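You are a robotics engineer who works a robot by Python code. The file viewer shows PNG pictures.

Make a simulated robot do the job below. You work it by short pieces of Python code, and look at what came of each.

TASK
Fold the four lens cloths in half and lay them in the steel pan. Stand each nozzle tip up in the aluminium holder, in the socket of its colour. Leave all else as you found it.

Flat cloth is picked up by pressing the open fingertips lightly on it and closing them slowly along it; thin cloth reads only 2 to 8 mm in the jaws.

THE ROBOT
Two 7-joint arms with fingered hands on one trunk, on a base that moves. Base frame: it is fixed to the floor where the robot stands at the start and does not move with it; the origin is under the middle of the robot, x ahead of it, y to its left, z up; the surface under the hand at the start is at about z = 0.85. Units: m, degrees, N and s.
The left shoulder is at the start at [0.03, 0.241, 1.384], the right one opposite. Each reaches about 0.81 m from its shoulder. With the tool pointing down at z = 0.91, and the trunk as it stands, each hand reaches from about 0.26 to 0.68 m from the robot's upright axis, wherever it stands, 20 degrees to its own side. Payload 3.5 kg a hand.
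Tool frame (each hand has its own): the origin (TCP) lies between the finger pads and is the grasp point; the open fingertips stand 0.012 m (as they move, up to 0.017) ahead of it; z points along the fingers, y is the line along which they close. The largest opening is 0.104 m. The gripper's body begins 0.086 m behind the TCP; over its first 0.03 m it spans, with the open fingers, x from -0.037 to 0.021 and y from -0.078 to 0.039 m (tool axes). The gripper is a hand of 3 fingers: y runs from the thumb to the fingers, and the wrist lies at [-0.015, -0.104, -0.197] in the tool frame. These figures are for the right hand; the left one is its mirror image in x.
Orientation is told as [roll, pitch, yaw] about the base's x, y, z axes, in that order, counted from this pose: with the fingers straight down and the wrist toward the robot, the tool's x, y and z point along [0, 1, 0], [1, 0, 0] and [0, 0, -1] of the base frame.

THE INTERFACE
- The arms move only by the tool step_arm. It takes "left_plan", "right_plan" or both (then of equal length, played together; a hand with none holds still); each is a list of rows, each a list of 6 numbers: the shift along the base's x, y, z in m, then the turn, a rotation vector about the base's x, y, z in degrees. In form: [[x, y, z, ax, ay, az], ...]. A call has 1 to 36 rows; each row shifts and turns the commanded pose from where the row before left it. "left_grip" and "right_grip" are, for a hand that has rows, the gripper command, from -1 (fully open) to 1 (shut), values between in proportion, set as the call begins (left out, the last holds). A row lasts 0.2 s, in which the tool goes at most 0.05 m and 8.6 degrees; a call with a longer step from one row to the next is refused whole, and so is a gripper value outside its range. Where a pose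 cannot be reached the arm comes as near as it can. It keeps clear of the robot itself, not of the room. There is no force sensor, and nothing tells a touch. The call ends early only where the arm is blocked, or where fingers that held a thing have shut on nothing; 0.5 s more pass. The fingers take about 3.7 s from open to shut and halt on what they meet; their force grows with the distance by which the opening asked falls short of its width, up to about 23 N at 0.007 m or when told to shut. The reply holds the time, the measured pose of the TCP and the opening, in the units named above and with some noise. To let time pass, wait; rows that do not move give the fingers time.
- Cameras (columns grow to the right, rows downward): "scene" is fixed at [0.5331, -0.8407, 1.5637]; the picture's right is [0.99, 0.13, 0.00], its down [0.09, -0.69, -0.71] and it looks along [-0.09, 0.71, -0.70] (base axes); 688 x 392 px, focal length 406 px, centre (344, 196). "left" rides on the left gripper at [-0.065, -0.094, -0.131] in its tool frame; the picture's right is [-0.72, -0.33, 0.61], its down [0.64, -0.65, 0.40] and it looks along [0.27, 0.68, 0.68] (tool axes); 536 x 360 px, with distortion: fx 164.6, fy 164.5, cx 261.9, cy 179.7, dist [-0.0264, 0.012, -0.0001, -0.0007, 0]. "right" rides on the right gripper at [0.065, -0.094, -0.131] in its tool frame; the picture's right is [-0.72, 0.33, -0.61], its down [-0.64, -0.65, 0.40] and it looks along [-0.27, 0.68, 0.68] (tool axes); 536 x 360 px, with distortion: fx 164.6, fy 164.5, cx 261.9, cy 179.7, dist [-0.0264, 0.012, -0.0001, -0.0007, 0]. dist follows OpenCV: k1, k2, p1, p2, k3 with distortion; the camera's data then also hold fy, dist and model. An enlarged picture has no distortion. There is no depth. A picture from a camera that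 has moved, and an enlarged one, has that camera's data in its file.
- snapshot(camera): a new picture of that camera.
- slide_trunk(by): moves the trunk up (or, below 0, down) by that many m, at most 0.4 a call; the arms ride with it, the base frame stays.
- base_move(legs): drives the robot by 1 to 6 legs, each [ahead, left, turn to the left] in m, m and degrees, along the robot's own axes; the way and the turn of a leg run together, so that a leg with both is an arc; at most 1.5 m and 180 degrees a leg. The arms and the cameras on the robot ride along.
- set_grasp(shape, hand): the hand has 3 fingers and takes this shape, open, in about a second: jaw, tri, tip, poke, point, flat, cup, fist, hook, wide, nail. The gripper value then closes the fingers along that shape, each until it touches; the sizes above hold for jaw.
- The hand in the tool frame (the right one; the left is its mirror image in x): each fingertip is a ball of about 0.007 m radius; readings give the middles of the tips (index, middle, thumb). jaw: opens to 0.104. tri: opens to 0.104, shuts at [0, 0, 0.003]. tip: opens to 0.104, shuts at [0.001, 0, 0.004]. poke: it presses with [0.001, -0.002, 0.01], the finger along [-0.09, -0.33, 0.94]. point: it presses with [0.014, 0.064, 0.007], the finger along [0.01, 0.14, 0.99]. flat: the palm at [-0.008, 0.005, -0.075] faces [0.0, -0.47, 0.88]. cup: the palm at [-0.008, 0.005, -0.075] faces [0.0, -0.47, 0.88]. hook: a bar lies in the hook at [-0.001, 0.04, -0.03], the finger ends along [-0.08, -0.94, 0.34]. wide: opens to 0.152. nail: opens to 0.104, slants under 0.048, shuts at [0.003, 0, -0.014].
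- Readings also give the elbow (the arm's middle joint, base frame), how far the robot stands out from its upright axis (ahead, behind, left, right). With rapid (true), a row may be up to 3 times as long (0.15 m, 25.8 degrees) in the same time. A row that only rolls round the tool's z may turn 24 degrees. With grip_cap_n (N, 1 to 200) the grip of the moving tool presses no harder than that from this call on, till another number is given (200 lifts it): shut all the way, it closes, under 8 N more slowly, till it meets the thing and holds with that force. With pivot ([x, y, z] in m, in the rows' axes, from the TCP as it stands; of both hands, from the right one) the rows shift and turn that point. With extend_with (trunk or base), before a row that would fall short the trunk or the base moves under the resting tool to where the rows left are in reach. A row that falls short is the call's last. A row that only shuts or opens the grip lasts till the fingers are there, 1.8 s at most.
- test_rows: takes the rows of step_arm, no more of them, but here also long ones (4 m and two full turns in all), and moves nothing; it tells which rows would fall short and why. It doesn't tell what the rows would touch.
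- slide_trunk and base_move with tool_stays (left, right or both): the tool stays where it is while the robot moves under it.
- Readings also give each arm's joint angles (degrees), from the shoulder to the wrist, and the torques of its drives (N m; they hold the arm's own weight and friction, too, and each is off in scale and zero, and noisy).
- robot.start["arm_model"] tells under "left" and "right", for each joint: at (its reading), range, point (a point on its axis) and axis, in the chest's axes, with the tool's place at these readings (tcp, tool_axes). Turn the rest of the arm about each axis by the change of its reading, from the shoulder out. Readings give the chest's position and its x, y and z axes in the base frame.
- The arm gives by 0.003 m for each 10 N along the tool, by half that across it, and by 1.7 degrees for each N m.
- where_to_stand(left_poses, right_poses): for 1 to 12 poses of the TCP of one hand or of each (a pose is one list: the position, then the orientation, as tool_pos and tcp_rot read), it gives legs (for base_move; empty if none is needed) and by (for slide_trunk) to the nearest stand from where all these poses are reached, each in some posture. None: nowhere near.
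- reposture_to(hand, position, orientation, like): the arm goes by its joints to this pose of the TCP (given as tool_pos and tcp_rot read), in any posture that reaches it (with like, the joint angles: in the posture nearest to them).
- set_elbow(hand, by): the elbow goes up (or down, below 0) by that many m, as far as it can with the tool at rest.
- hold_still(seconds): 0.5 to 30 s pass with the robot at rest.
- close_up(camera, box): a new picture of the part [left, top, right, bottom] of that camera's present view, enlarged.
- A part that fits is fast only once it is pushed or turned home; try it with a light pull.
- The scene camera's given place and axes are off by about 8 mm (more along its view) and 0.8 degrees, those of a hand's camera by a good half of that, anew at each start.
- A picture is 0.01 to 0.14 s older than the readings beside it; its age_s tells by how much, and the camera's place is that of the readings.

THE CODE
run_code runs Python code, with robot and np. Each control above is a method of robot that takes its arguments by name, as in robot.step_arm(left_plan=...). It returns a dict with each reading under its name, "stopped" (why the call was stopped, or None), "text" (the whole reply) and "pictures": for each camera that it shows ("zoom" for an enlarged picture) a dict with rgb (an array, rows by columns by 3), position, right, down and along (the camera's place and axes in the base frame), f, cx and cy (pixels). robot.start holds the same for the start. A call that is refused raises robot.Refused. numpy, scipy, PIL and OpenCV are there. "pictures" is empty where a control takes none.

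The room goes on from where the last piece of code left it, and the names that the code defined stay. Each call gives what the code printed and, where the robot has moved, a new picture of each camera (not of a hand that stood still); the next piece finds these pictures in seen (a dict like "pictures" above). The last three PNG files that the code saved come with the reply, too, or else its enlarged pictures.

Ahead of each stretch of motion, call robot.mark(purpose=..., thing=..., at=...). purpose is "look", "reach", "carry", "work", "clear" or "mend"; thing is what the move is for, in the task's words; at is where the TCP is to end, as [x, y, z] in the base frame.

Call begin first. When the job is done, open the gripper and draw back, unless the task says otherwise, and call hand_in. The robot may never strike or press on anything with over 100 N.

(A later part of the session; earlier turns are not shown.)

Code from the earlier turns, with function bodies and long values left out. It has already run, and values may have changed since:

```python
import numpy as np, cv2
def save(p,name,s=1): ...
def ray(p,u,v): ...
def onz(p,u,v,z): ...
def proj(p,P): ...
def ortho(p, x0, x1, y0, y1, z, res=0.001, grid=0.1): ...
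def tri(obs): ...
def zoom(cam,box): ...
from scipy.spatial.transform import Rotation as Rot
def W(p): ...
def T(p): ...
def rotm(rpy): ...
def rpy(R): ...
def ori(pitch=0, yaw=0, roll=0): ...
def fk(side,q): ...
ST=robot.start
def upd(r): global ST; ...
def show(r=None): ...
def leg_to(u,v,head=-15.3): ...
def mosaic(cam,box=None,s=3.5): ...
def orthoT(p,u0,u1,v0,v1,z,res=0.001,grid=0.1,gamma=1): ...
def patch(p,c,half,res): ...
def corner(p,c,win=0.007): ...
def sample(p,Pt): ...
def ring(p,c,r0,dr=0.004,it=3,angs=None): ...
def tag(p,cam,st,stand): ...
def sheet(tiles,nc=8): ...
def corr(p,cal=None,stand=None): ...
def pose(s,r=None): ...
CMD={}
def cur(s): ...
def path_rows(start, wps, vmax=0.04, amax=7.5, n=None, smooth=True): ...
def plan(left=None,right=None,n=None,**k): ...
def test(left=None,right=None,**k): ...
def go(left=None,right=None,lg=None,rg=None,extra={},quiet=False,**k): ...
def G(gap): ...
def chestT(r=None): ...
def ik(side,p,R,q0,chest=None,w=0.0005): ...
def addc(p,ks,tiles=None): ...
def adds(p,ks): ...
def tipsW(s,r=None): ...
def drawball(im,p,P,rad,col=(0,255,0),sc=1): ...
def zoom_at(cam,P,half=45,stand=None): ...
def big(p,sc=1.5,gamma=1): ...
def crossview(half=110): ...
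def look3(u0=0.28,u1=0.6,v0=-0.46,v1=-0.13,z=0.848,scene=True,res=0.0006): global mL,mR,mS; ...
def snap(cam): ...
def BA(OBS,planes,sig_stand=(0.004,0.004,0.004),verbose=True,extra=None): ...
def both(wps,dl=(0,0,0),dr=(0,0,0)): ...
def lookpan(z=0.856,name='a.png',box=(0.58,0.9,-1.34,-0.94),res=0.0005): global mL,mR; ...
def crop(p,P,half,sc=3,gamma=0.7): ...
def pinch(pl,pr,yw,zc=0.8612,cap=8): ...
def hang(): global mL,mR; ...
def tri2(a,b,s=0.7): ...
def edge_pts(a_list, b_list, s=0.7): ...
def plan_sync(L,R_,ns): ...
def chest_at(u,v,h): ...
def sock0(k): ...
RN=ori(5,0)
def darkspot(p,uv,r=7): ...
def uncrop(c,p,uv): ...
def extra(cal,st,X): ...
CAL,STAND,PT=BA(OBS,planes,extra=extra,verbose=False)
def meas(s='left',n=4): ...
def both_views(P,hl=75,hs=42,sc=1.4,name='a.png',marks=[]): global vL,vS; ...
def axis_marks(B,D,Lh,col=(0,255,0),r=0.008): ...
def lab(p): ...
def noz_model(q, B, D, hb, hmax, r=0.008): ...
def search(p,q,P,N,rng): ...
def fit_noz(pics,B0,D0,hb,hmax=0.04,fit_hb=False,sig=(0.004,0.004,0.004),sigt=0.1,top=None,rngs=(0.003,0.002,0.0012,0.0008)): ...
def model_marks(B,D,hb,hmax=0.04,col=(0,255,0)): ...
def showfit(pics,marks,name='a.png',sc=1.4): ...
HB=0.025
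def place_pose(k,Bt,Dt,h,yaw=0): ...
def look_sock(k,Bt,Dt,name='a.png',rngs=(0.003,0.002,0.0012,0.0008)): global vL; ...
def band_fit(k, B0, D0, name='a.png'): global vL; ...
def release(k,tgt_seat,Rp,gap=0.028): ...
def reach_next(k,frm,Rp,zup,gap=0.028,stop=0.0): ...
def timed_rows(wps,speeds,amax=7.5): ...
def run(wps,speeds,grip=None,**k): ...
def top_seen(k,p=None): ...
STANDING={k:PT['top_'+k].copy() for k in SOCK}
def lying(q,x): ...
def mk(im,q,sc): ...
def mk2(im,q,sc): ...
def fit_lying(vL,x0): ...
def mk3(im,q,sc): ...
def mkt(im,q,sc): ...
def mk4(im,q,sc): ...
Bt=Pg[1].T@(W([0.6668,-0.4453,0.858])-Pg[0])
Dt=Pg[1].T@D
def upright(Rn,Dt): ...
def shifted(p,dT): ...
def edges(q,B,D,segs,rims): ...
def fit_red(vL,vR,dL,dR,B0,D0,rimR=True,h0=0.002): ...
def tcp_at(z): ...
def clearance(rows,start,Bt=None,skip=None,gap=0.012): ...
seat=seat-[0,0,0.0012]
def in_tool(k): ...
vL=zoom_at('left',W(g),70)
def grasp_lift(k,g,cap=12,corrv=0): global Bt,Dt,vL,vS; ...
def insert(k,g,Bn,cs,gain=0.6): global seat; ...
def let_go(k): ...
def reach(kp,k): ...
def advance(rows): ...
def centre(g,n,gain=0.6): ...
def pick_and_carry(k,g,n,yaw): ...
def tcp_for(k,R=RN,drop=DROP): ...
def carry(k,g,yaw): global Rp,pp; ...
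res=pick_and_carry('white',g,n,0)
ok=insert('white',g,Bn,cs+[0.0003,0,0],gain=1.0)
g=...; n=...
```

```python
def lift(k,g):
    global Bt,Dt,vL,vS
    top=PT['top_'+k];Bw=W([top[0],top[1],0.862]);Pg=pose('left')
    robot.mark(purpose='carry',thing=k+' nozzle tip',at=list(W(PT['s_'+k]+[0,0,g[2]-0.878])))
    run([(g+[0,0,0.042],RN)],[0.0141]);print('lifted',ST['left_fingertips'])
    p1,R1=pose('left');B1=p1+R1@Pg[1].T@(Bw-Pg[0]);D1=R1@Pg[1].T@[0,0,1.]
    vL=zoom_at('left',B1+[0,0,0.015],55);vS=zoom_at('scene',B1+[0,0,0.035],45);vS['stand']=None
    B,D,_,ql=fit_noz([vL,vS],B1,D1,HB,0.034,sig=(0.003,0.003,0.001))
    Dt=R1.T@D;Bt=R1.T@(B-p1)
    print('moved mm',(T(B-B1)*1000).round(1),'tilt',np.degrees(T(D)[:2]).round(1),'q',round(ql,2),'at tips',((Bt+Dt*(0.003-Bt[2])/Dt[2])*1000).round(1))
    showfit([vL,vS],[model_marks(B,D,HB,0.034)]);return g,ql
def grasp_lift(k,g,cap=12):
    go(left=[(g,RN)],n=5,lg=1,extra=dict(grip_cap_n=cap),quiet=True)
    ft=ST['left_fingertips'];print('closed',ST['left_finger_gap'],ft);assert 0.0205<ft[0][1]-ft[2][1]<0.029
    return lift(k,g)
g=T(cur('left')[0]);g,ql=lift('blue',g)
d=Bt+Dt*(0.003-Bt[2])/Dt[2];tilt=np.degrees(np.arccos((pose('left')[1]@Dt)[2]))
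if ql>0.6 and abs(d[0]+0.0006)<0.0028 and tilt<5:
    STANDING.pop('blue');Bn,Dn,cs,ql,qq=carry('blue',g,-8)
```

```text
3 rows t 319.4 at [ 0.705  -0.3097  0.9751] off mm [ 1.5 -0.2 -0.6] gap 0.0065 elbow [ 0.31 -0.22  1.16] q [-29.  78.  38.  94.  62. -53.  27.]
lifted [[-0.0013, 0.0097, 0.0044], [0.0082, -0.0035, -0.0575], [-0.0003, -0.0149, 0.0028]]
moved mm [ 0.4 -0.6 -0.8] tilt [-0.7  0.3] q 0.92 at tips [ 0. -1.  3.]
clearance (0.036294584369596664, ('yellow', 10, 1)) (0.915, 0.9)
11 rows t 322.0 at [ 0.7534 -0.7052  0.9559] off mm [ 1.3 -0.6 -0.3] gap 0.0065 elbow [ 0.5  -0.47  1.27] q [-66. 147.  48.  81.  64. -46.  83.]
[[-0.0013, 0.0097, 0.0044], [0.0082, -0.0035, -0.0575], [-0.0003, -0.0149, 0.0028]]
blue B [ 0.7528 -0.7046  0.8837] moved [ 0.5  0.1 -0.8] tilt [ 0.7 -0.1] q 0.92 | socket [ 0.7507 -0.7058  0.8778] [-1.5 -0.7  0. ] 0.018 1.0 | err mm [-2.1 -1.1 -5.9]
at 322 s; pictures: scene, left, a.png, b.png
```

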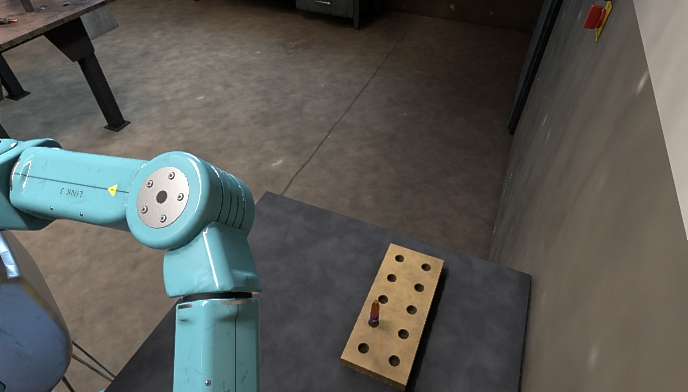

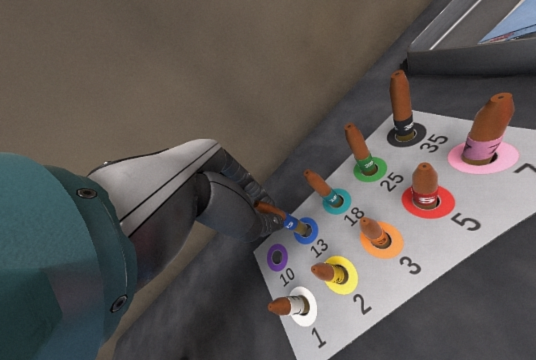

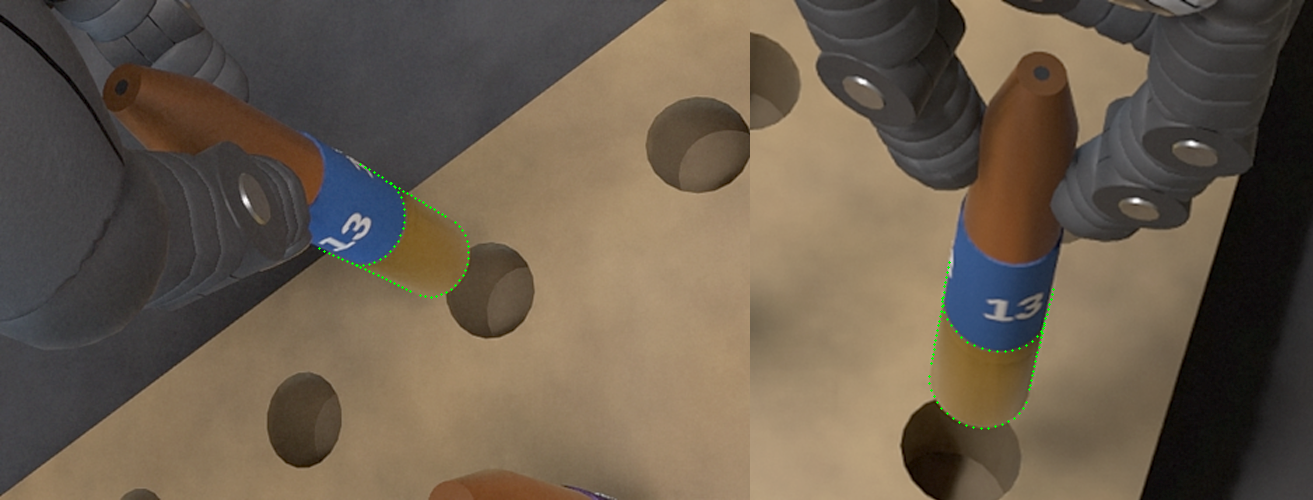

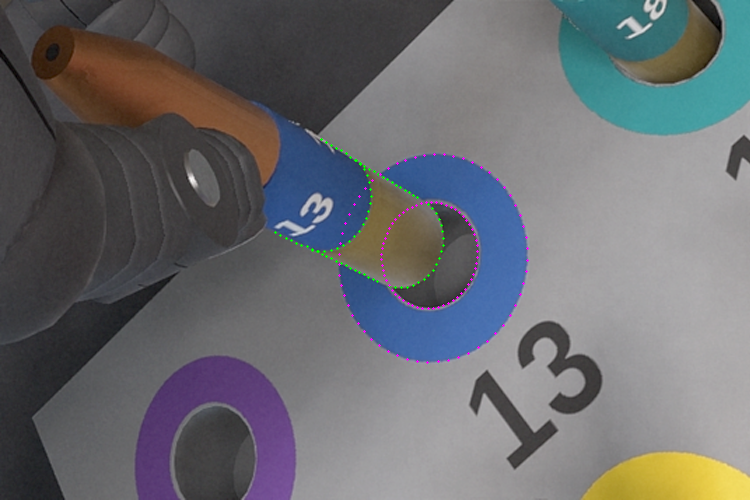

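```python
ok=insert('blue',g,Bn,cs+[0.0002,-0.0002,0],gain=1.0);print(ok,ST['chest position'])
```

```text
left hand would fall short: row 2, 4 (row 2: joint 1, 2 at its end (1 is at the shoulder); short by 0.007 m and 0.0 degrees; another posture of the arm reaches the last pose; with extend_with the robot looks for a place from which the rows are in reach)
left fingertips at the last pose, as now bent (base frame): [[0.548, -0.884, 0.929], [0.536, -0.87, 0.99], [0.527, -0.874, 0.929]]
Traceback (most recent call last):
  File "code121", line 1, in <module>
    ok=insert('blue',g,Bn,cs+[0.0002,-0.0002,0],gain=1.0);print(ok,ST['chest position'])
  File "code103", line 5, in insert
    run([(seat+[0,0,0.016],Rp),(seat,Rp)],[0.006,0.008])
    ~~~^^^^^^^^^^^^^^^^^^^^^^^^^^^^^^^^^^^^^^^^^^^^^^^^^
  File "code78", line 24, in run
    if 'every row is in reach' not in t['text']: print(t['text']);raise RuntimeError('out of reach')
                                                                  ^^^^^^^^^^^^^^^^^^^^^^^^^^^^^^^^^^
RuntimeError: out of reach
at 322 s; pictures: scene
```

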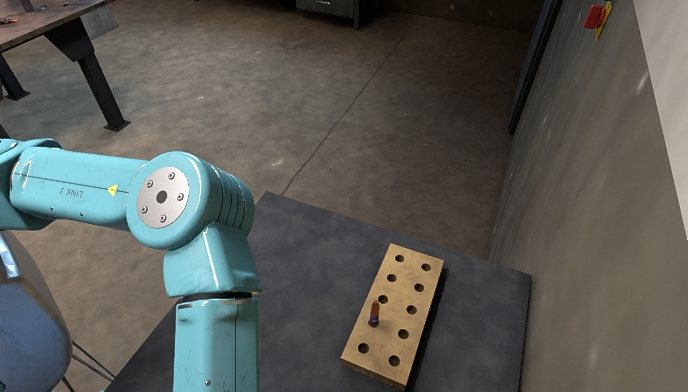

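```python
pc,Rc=cur('left');q0=np.array(ST['left_joint angles']);piv=pc+Rc@Bt
def yawed(dy,sT):
    Rz=Rot.from_euler('z',dy,degrees=True).as_matrix();return T(piv+Rz@(pc-piv))+(sT-T(pc)),Rz@Rc
for dy in(0,-4,-8,-12,6):
    L=[yawed(dy*0.5,seat+[0,0,0.016]),yawed(dy,seat)];rows,_=timed_rows(L,[0.006,0.008])
    s=ik('left',W(L[1][0]),L[1][1],q0)
    print(dy,robot.test_rows(left_plan=rows)['text'].split('left fingertips')[0][:110].strip(),s[0].round(0),round(s[1]*1000,2),round(s[2],2))
```

```text
0 left hand would fall short: row 2, 4 (row 2: joint 1, 2 at its end (1 is at the shoulder); short by 0.007 m an [-66. 147.  44.  83.  60. -43.  89.] 7.06 0.62
-4 left hand would fall short: row 3 (row 3: joint 1, 2 at its end (1 is at the shoulder); short by 0.008 m and 1 [-66. 147.  43.  82.  61. -39.  85.] 3.46 0.29
-8 every row is in reach [-66. 147.  42.  81.  62. -36.  81.] 0.21 0.02
-12 every row is in reach [-66. 146.  42.  81.  64. -32.  76.] 0.0 0.0
6 left hand would fall short: row 1, 2, 3, 4 (row 1: joint 1, 2 at its end (1 is at the shoulder); short by 0.00 [-66. 147.  45.  84.  59. -47.  94.] 12.96 1.24
at 322 s; pictures: scene
```

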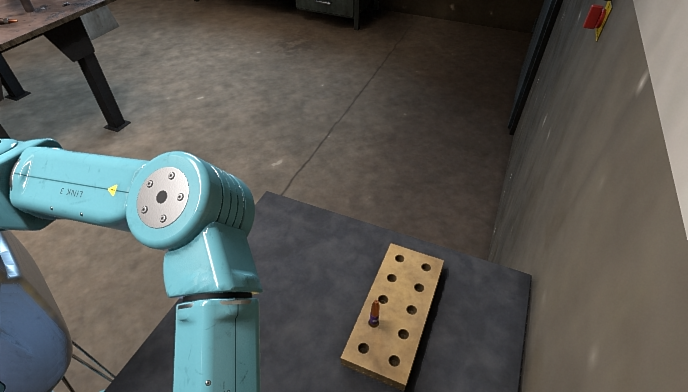

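```python
L=[yawed(-7,seat+[0,0,0.022]),yawed(-11,seat+[0,0,0.015]),yawed(-14,seat)]
rows,_=timed_rows(L,[0.003,0.006,0.008],amax=5);c=clearance(rows,cur('left'),Bt,'blue',gap=0.028);print(c);assert c[0]>0.005
run(L,[0.003,0.006,0.008]);seat,Rp=L[-1]
p1,R1=pose('left');B=band_fit('blue',p1+R1@Bt,R1@Dt,'b.png');print('seated foot',B.round(4),ST['left_fingertips'])
```

```text
(0.02049844855995179, ('yellow', 4, 1))
4 rows t 323.2 at [ 0.7522 -0.7059  0.9323] off mm [ 1.7 -0.2 -0.6] gap 0.0065 elbow [ 0.49 -0.46  1.27] q [-66. 146.  42.  79.  65. -30.  72.]
seated foot [ 0.7516 -0.7055  0.8612] [[-0.0013, 0.0097, 0.0044], [0.0082, -0.0035, -0.0575], [-0.0003, -0.0149, 0.0028]]
at 323 s; pictures: scene, left, b.png
```

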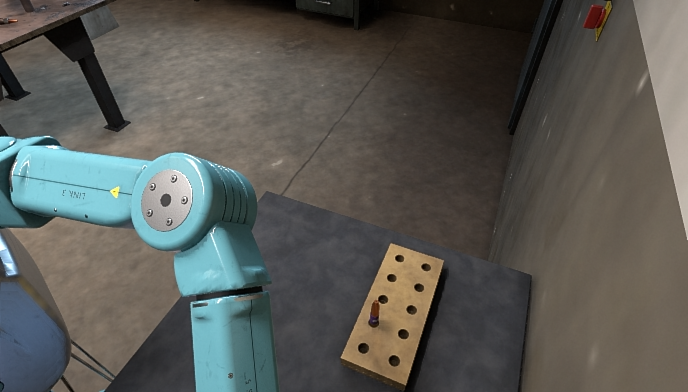

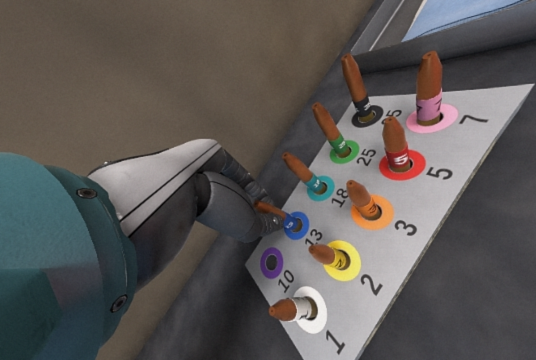

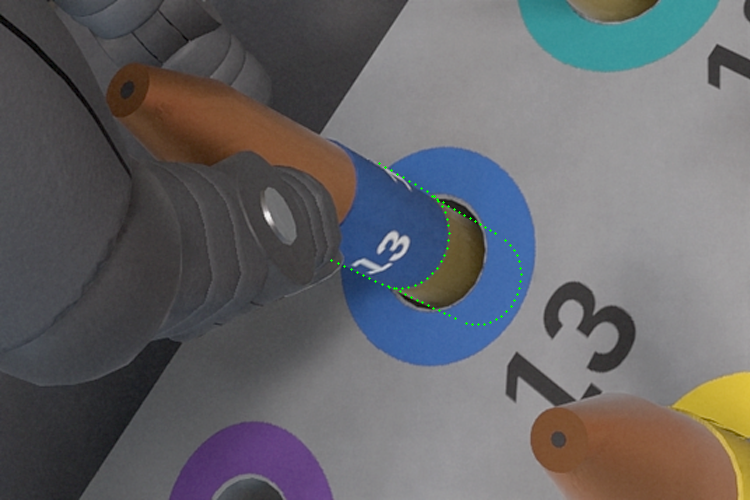

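```python
def let_go(k):
    STANDING[k]=np.array([*PT['s_'+k][:2],PT['top_'+k][2]])
    robot.mark(purpose='clear',thing=k+' nozzle tip',at=list(W([seat[0],seat[1],PT['top_'+k][2]+0.02])))
    go(left=[(seat,Rp)],n=4,lg=G(0.028),quiet=True);ft=ST['left_fingertips'];print('open',ST['left_finger_gap'],ft);assert ft[0][1]-ft[2][1]>0.038
let_go('blue');g,n=reach('blue','purple')
```

```text
open 0.0284 [[0.0, 0.022, 0.0038], [0.009, -0.0041, -0.0481], [-0.0003, -0.0214, 0.0037]]
zc 0.965 (0.018568946206293666, ('purple', 8, 0)) end (0.003972720873210003, ('blue', 0, 4))
15 rows t 328.7 at [ 0.6506 -0.3096  0.9301] off mm [ 2.2 -0.2 -0.2] gap 0.0284 elbow [ 0.26 -0.22  1.11] q [-32.  63.  42. 105.  52. -56.  26.]
purple top seen off mm [-0.1 -0.6  0. ] in tool [-0.9 -1.9  3.2] tips [[0.0, 0.022, 0.0038], [0.0094, -0.004, -0.0465], [-0.0003, -0.0214, 0.0037]]
at 329 s; pictures: scene, left, a.png
```

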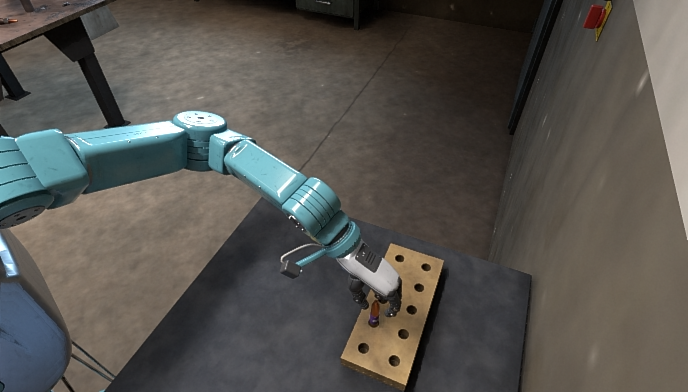

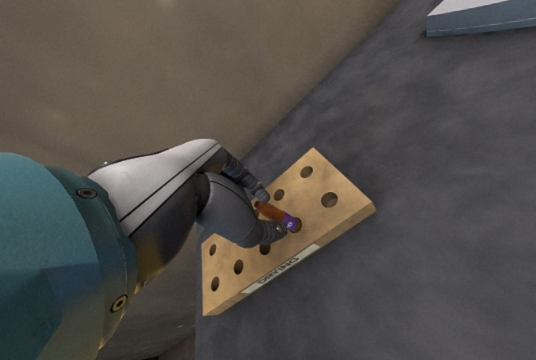

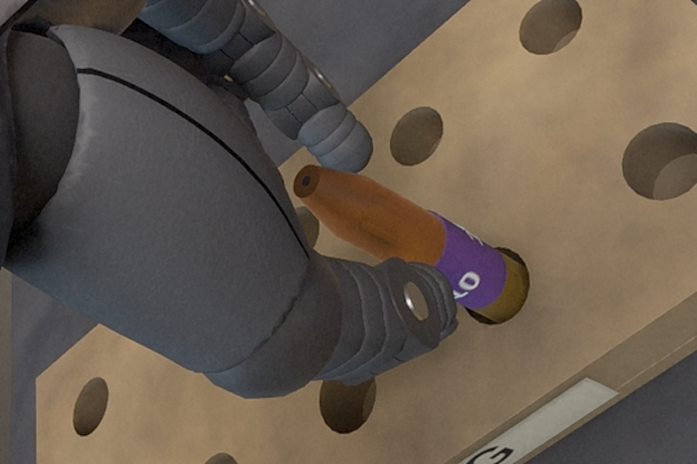

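```python
s0=PT['s_purple'].copy();PT['s_purple']=s0+[-0.0012,-0.0007,0]
res=pick_and_carry('purple',g,n,-16);PT['s_purple']=s0
if res: g,Bn,Dn,cs,ql,qq=res
```

```text
closed 0.0104 [[-0.0008, 0.0137, 0.0041], [0.0098, -0.0032, -0.0568], [0.0001, -0.0099, 0.0033]]
3 rows t 331.8 at [ 0.6493 -0.3096  0.9719] off mm [ 1.8  0.  -0.4] gap 0.0101 elbow [ 0.26 -0.22  1.11] q [-32.  64.  48. 108.  56. -63.  25.]
lifted [[-0.0008, 0.0137, 0.0041], [0.0086, -0.0024, -0.0593], [0.0001, -0.0099, 0.0033]]
moved mm [-0.1 -1.1  0.2] tilt [ 2.9 -0.1] q 0.87 at tips [-1.3  2.2  3. ]
clearance (0.032246428521013545, ('white', 9, 1)) (0.915, 0.9)
10 rows t 334.3 at [ 0.749  -0.6475  0.9517] off mm [ 1.6 -0.4 -0.4] gap 0.0101 elbow [ 0.48 -0.41  1.28] q [-60. 136.  39.  91.  52. -34.  85.]
[[-0.0008, 0.0137, 0.0041], [0.0086, -0.0024, -0.0593], [0.0001, -0.0099, 0.0033]]
purple B [ 0.7515 -0.6489  0.8836] moved [ 0.5  0.2 -0.9] tilt [ 0.4 -0.4] q 0.89 | socket [ 0.7504 -0.6497  0.8779] [-0.  -0.1  0. ] 0.018 1.0 | err mm [-1.1 -0.8 -5.7]
at 334 s; pictures: scene, left, a.png, b.png
```

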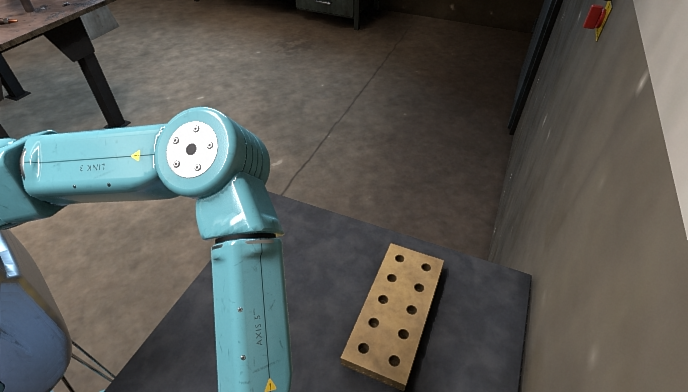

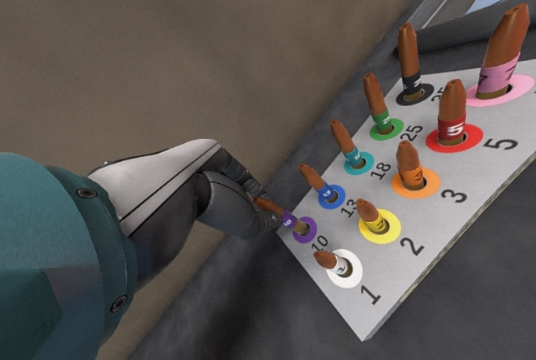

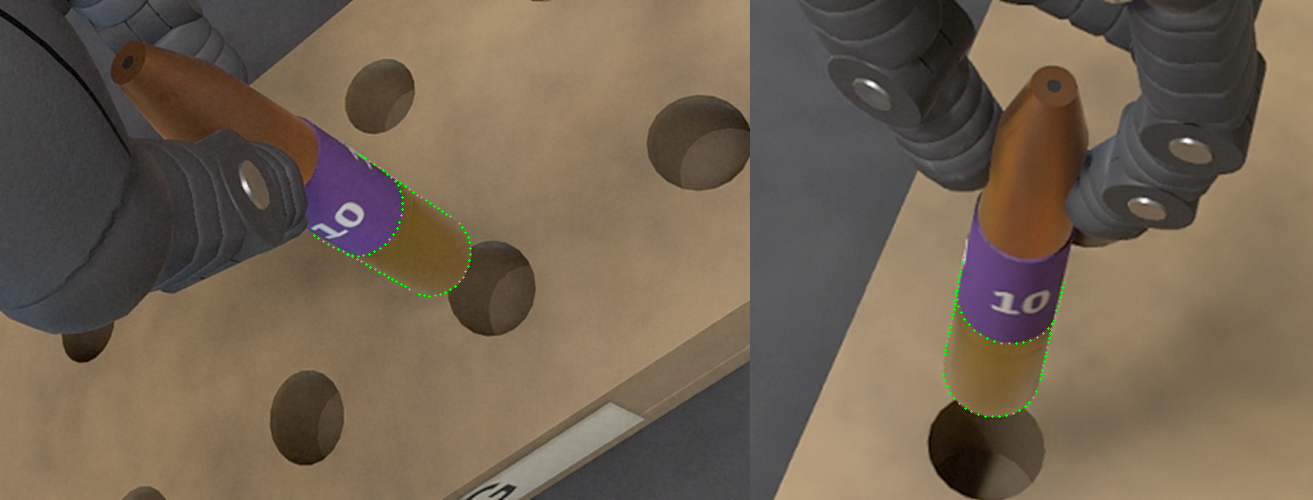

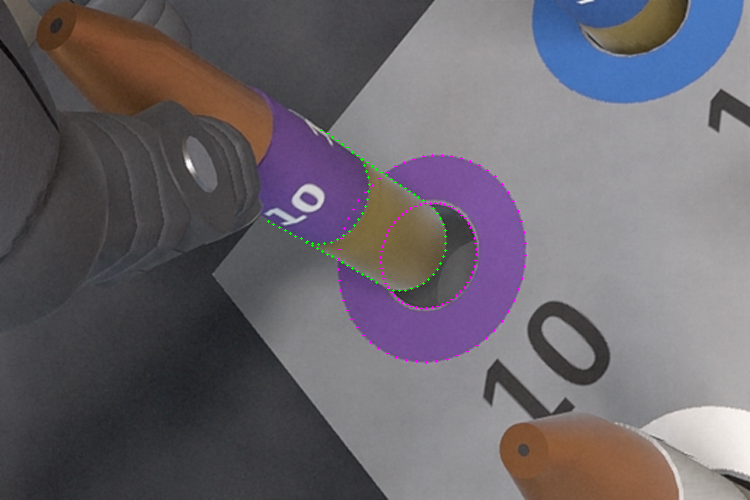

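```python
ok=insert('purple',g,Bn,cs,gain=0.7);print(ok)
if ok:
    let_go('purple')
    fin=np.array([0.585,-0.60,1.04]);robot.mark(purpose='clear',thing='purple nozzle tip',at=list(W(fin)))
    L1=[([seat[0],seat[1],0.972],Rp),([seat[0]-0.02,seat[1]+0.01,1.005],Rp),(fin,ori(5,-25))]
    rows,end=timed_rows(L1,[0.018,0.028,0.035]);t=robot.test_rows(left_plan=rows)['text'];print(t,clearance(rows,cur('left'),gap=0.028))
    assert 'every row' in t
    r=upd(robot.step_arm(left_plan=rows[:3]))
    r=upd(robot.step_arm(left_plan=rows[3:],left_grip=-1,grip_cap_n=200));CMD['left']=end
    print(T(pose('left')[0]),ST['left_finger_gap'],ST['right_finger_gap'],ST['left_joint angles'])
    p=snap('left');save(big(p,2,0.8),'a.png')
```

```text
4 rows t 335.3 at [ 0.7483 -0.6481  0.9294] off mm [ 1.7 -0.5 -0.1] gap 0.0097 elbow [ 0.49 -0.41  1.27] q [-64. 137.  40.  90.  47. -34.  88.]
seated foot [ 0.7503 -0.6498  0.8621] [[-0.0008, 0.0137, 0.0041], [0.0086, -0.0024, -0.0593], [-0.0021, -0.01, 0.0035]]
True
open 0.0252 [[-0.0005, 0.0224, 0.0044], [0.009, -0.0041, -0.0475], [0.0003, -0.0207, 0.0025]]
every row is in reach
left fingertips at the last pose, as now bent (base frame): [[0.424, -0.748, 1.038], [0.407, -0.722, 1.087], [0.392, -0.72, 1.035]] (0.00027142622475153505, ('purple', 0, 4))
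[ 0.58694197 -0.60081631  1.0399    ] 0.1039 0.02 [-27.6, 110.6, 30.4, 132.3, 57.8, -53.1, 70.7]
at 340 s; pictures: scene, left, b.png, a.png
```

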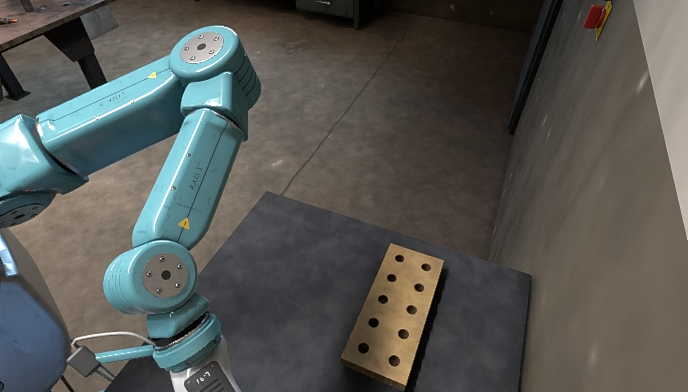

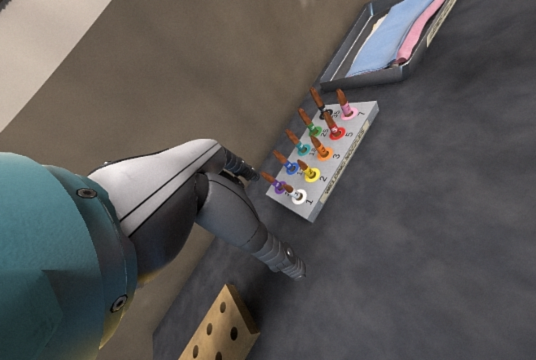

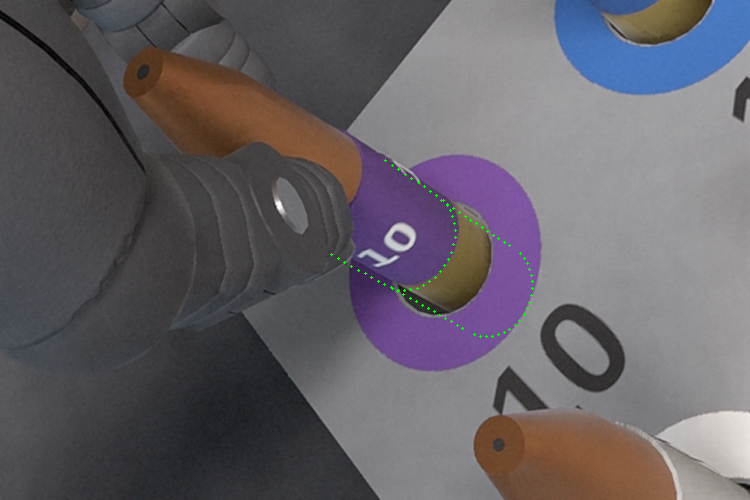

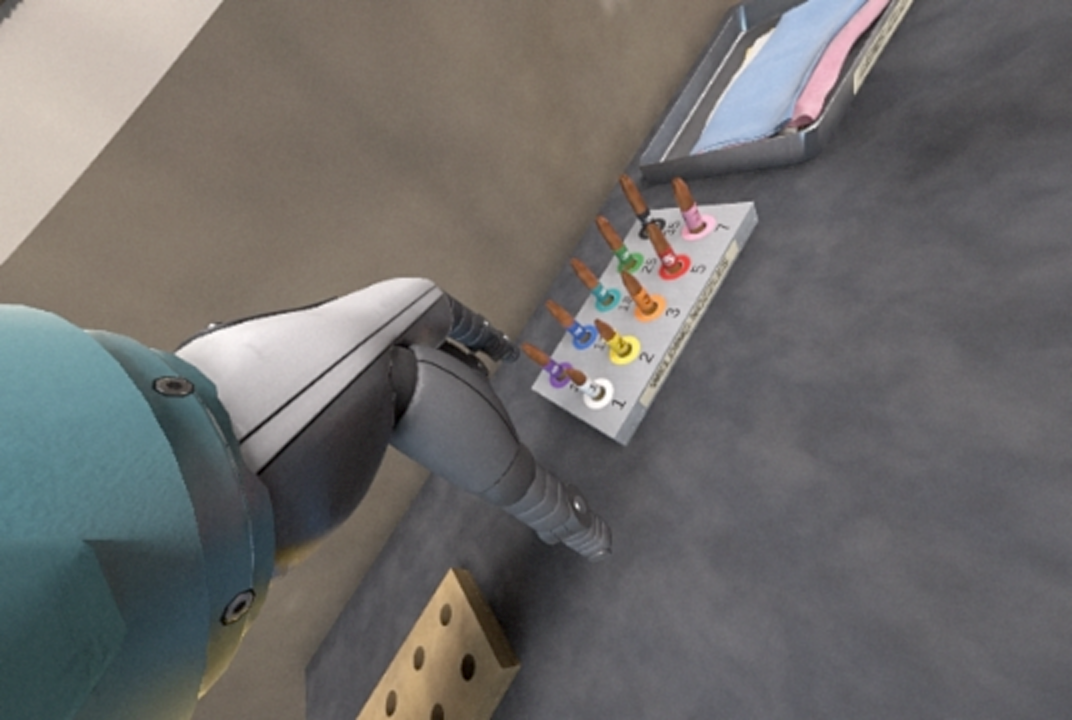

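```python
v=zoom_at('left',W([0.72,-0.76,0.905]),105);q=corr(v);im=big(v,2.4,0.8)
for k in ['white','yellow','orange','red','pink','purple','blue','teal','green','black']:
    t=np.array([*PT['s_'+k][:2],PT['top_'+k][2]]);u=(proj(q,W(t))+.5)*2.4-.5;cv2.circle(im,(int(u[0]),int(u[1])),3,(0,255,0),-1)
save(im,'a.png')
v=zoom_at('right',W([0.735,-1.10,0.87]),90);save(big(v,2,0.8),'b.png')
v=zoom_at('left',W([0.735,-1.12,0.87]),95);save(big(v,2,0.8),'c.png')
print(T(tipsW('right')).round(3),T(tipsW('left')).round(3))
```

```text
[[ 0.531 -1.03   0.967]
 [ 0.523 -1.046  0.966]
 [ 0.495 -1.022  0.966]] [[ 0.639 -0.626  1.043]
 [ 0.584 -0.59   1.087]
 [ 0.533 -0.576  1.032]]
at 340 s; pictures: a.png, b.png, c.png
```

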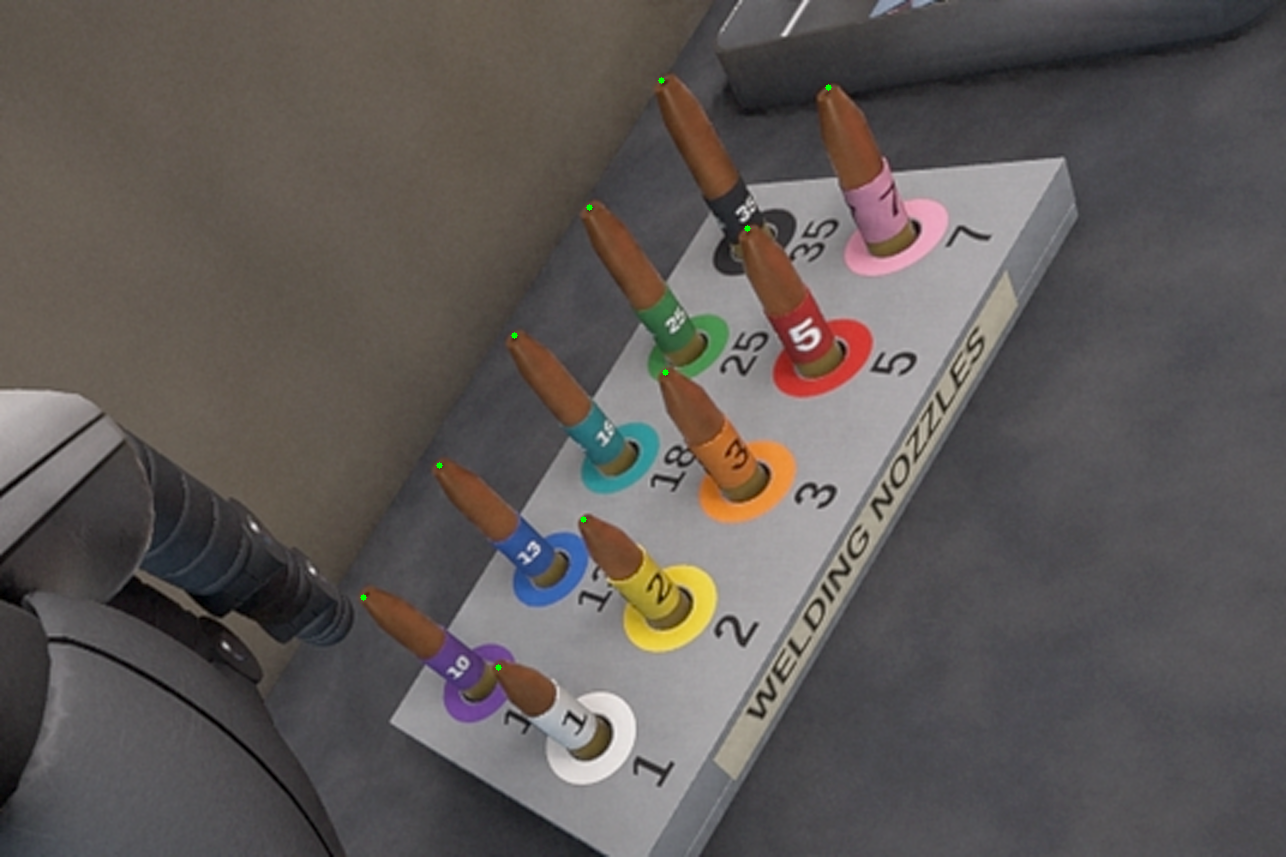

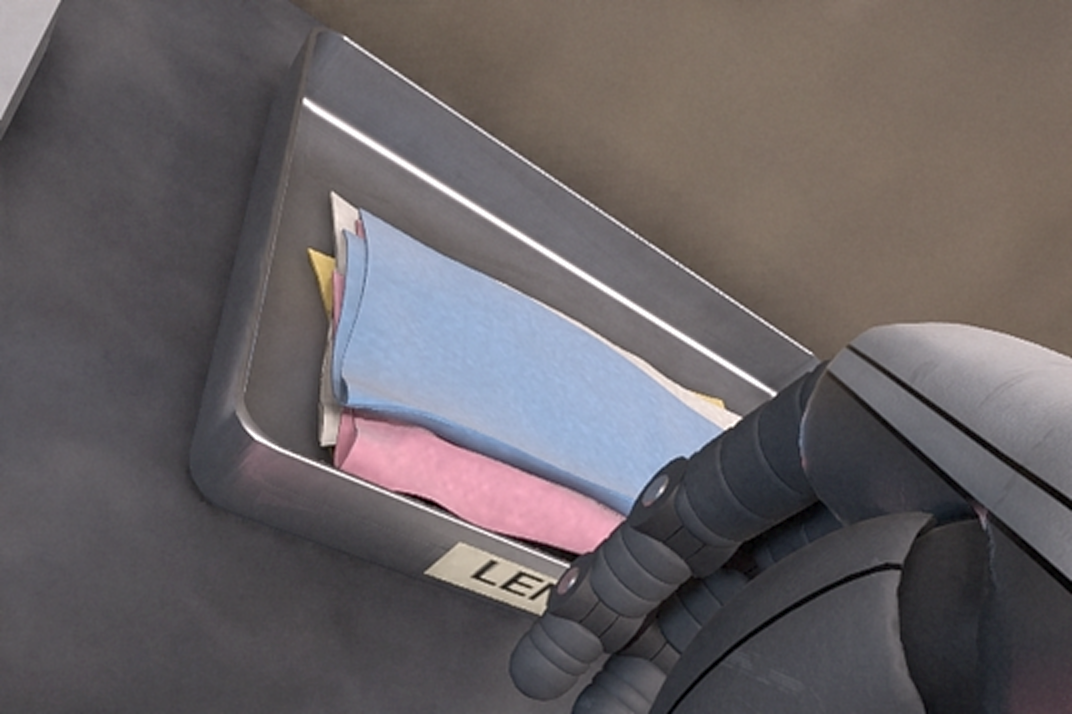

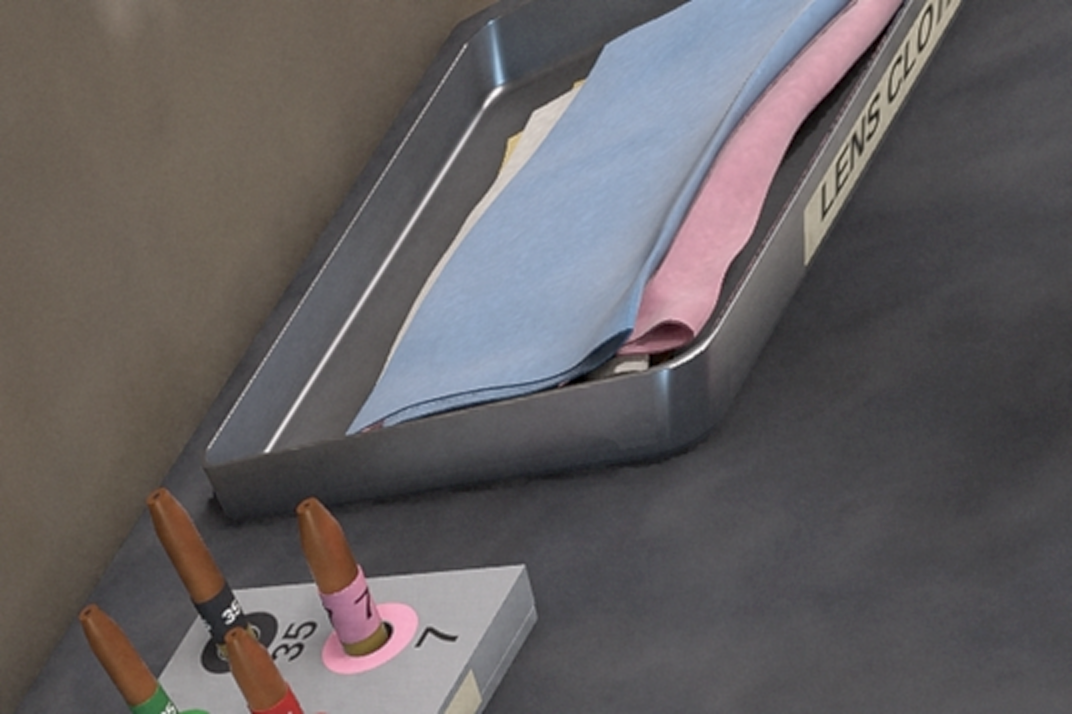

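```python
pr,Rr=cur('right');tr=T(pr)+[-0.03,0,0.06]
robot.mark(purpose='clear',thing='lens cloths',at=list(W(tr)))
t=test(right=[(tr,Rr)],n=8)
if 'every row is in reach' in t['text']: go(right=[(tr,Rr)],n=8,rg=-1,quiet=True)
print(ST['right_finger_gap'],ST['left_finger_gap'],T(pose('right')[0]))
v=zoom_at('left',W([0.72,-0.86,0.905]),150);save(big(v,2,0.8),'a.png')
```

```text
8 rows: every row is in reach
right fingertips at the last pose, as now bent (base frame): [[0.21, -1.127, 1.027], [0.199, -1.14, 1.027], [0.179, -1.109, 1.026]]
0.0963 0.1039 [ 0.48193399 -1.02910474  1.0301    ]
at 343 s; pictures: scene, right, a.png
```

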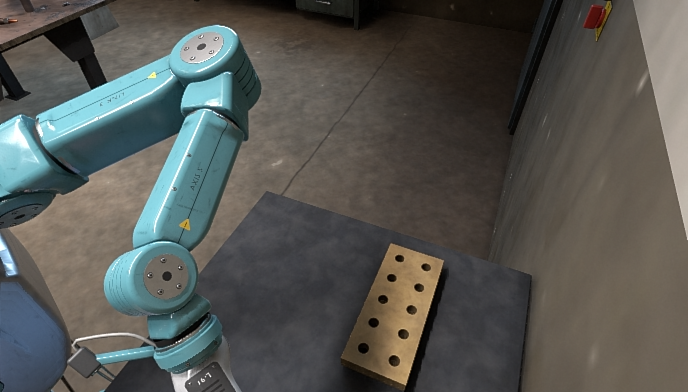

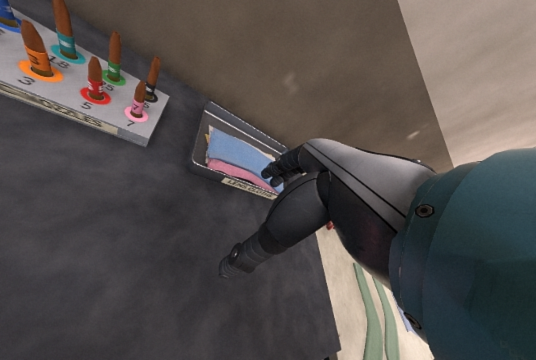

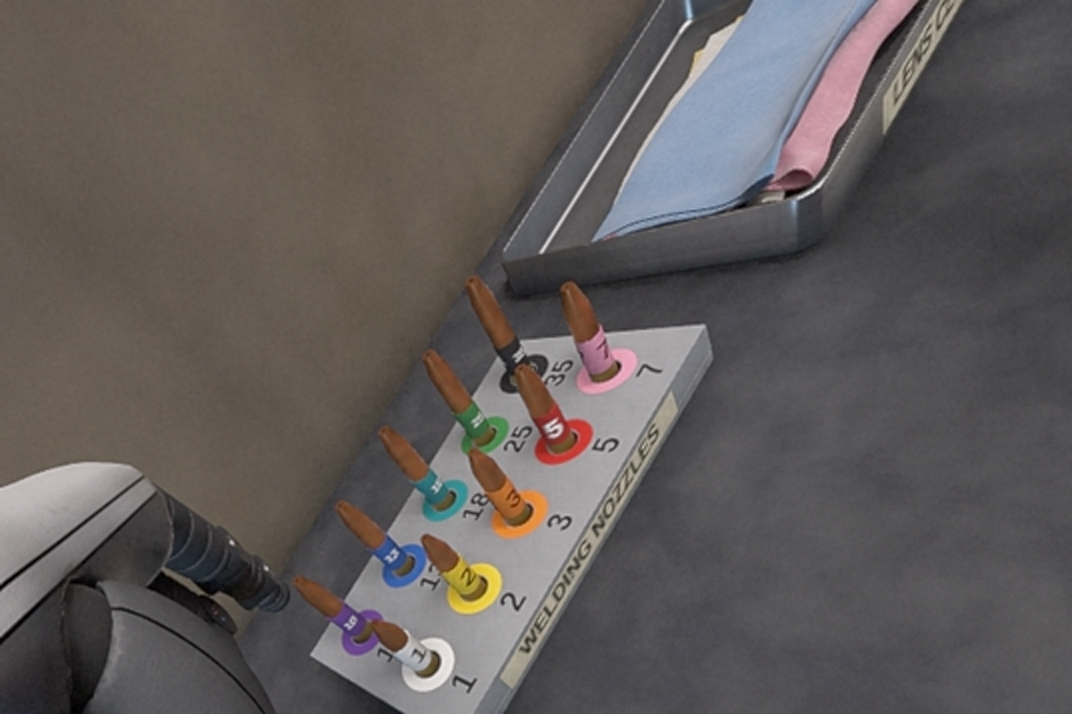

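Request:
hand_in()

```text
Handed in.
```

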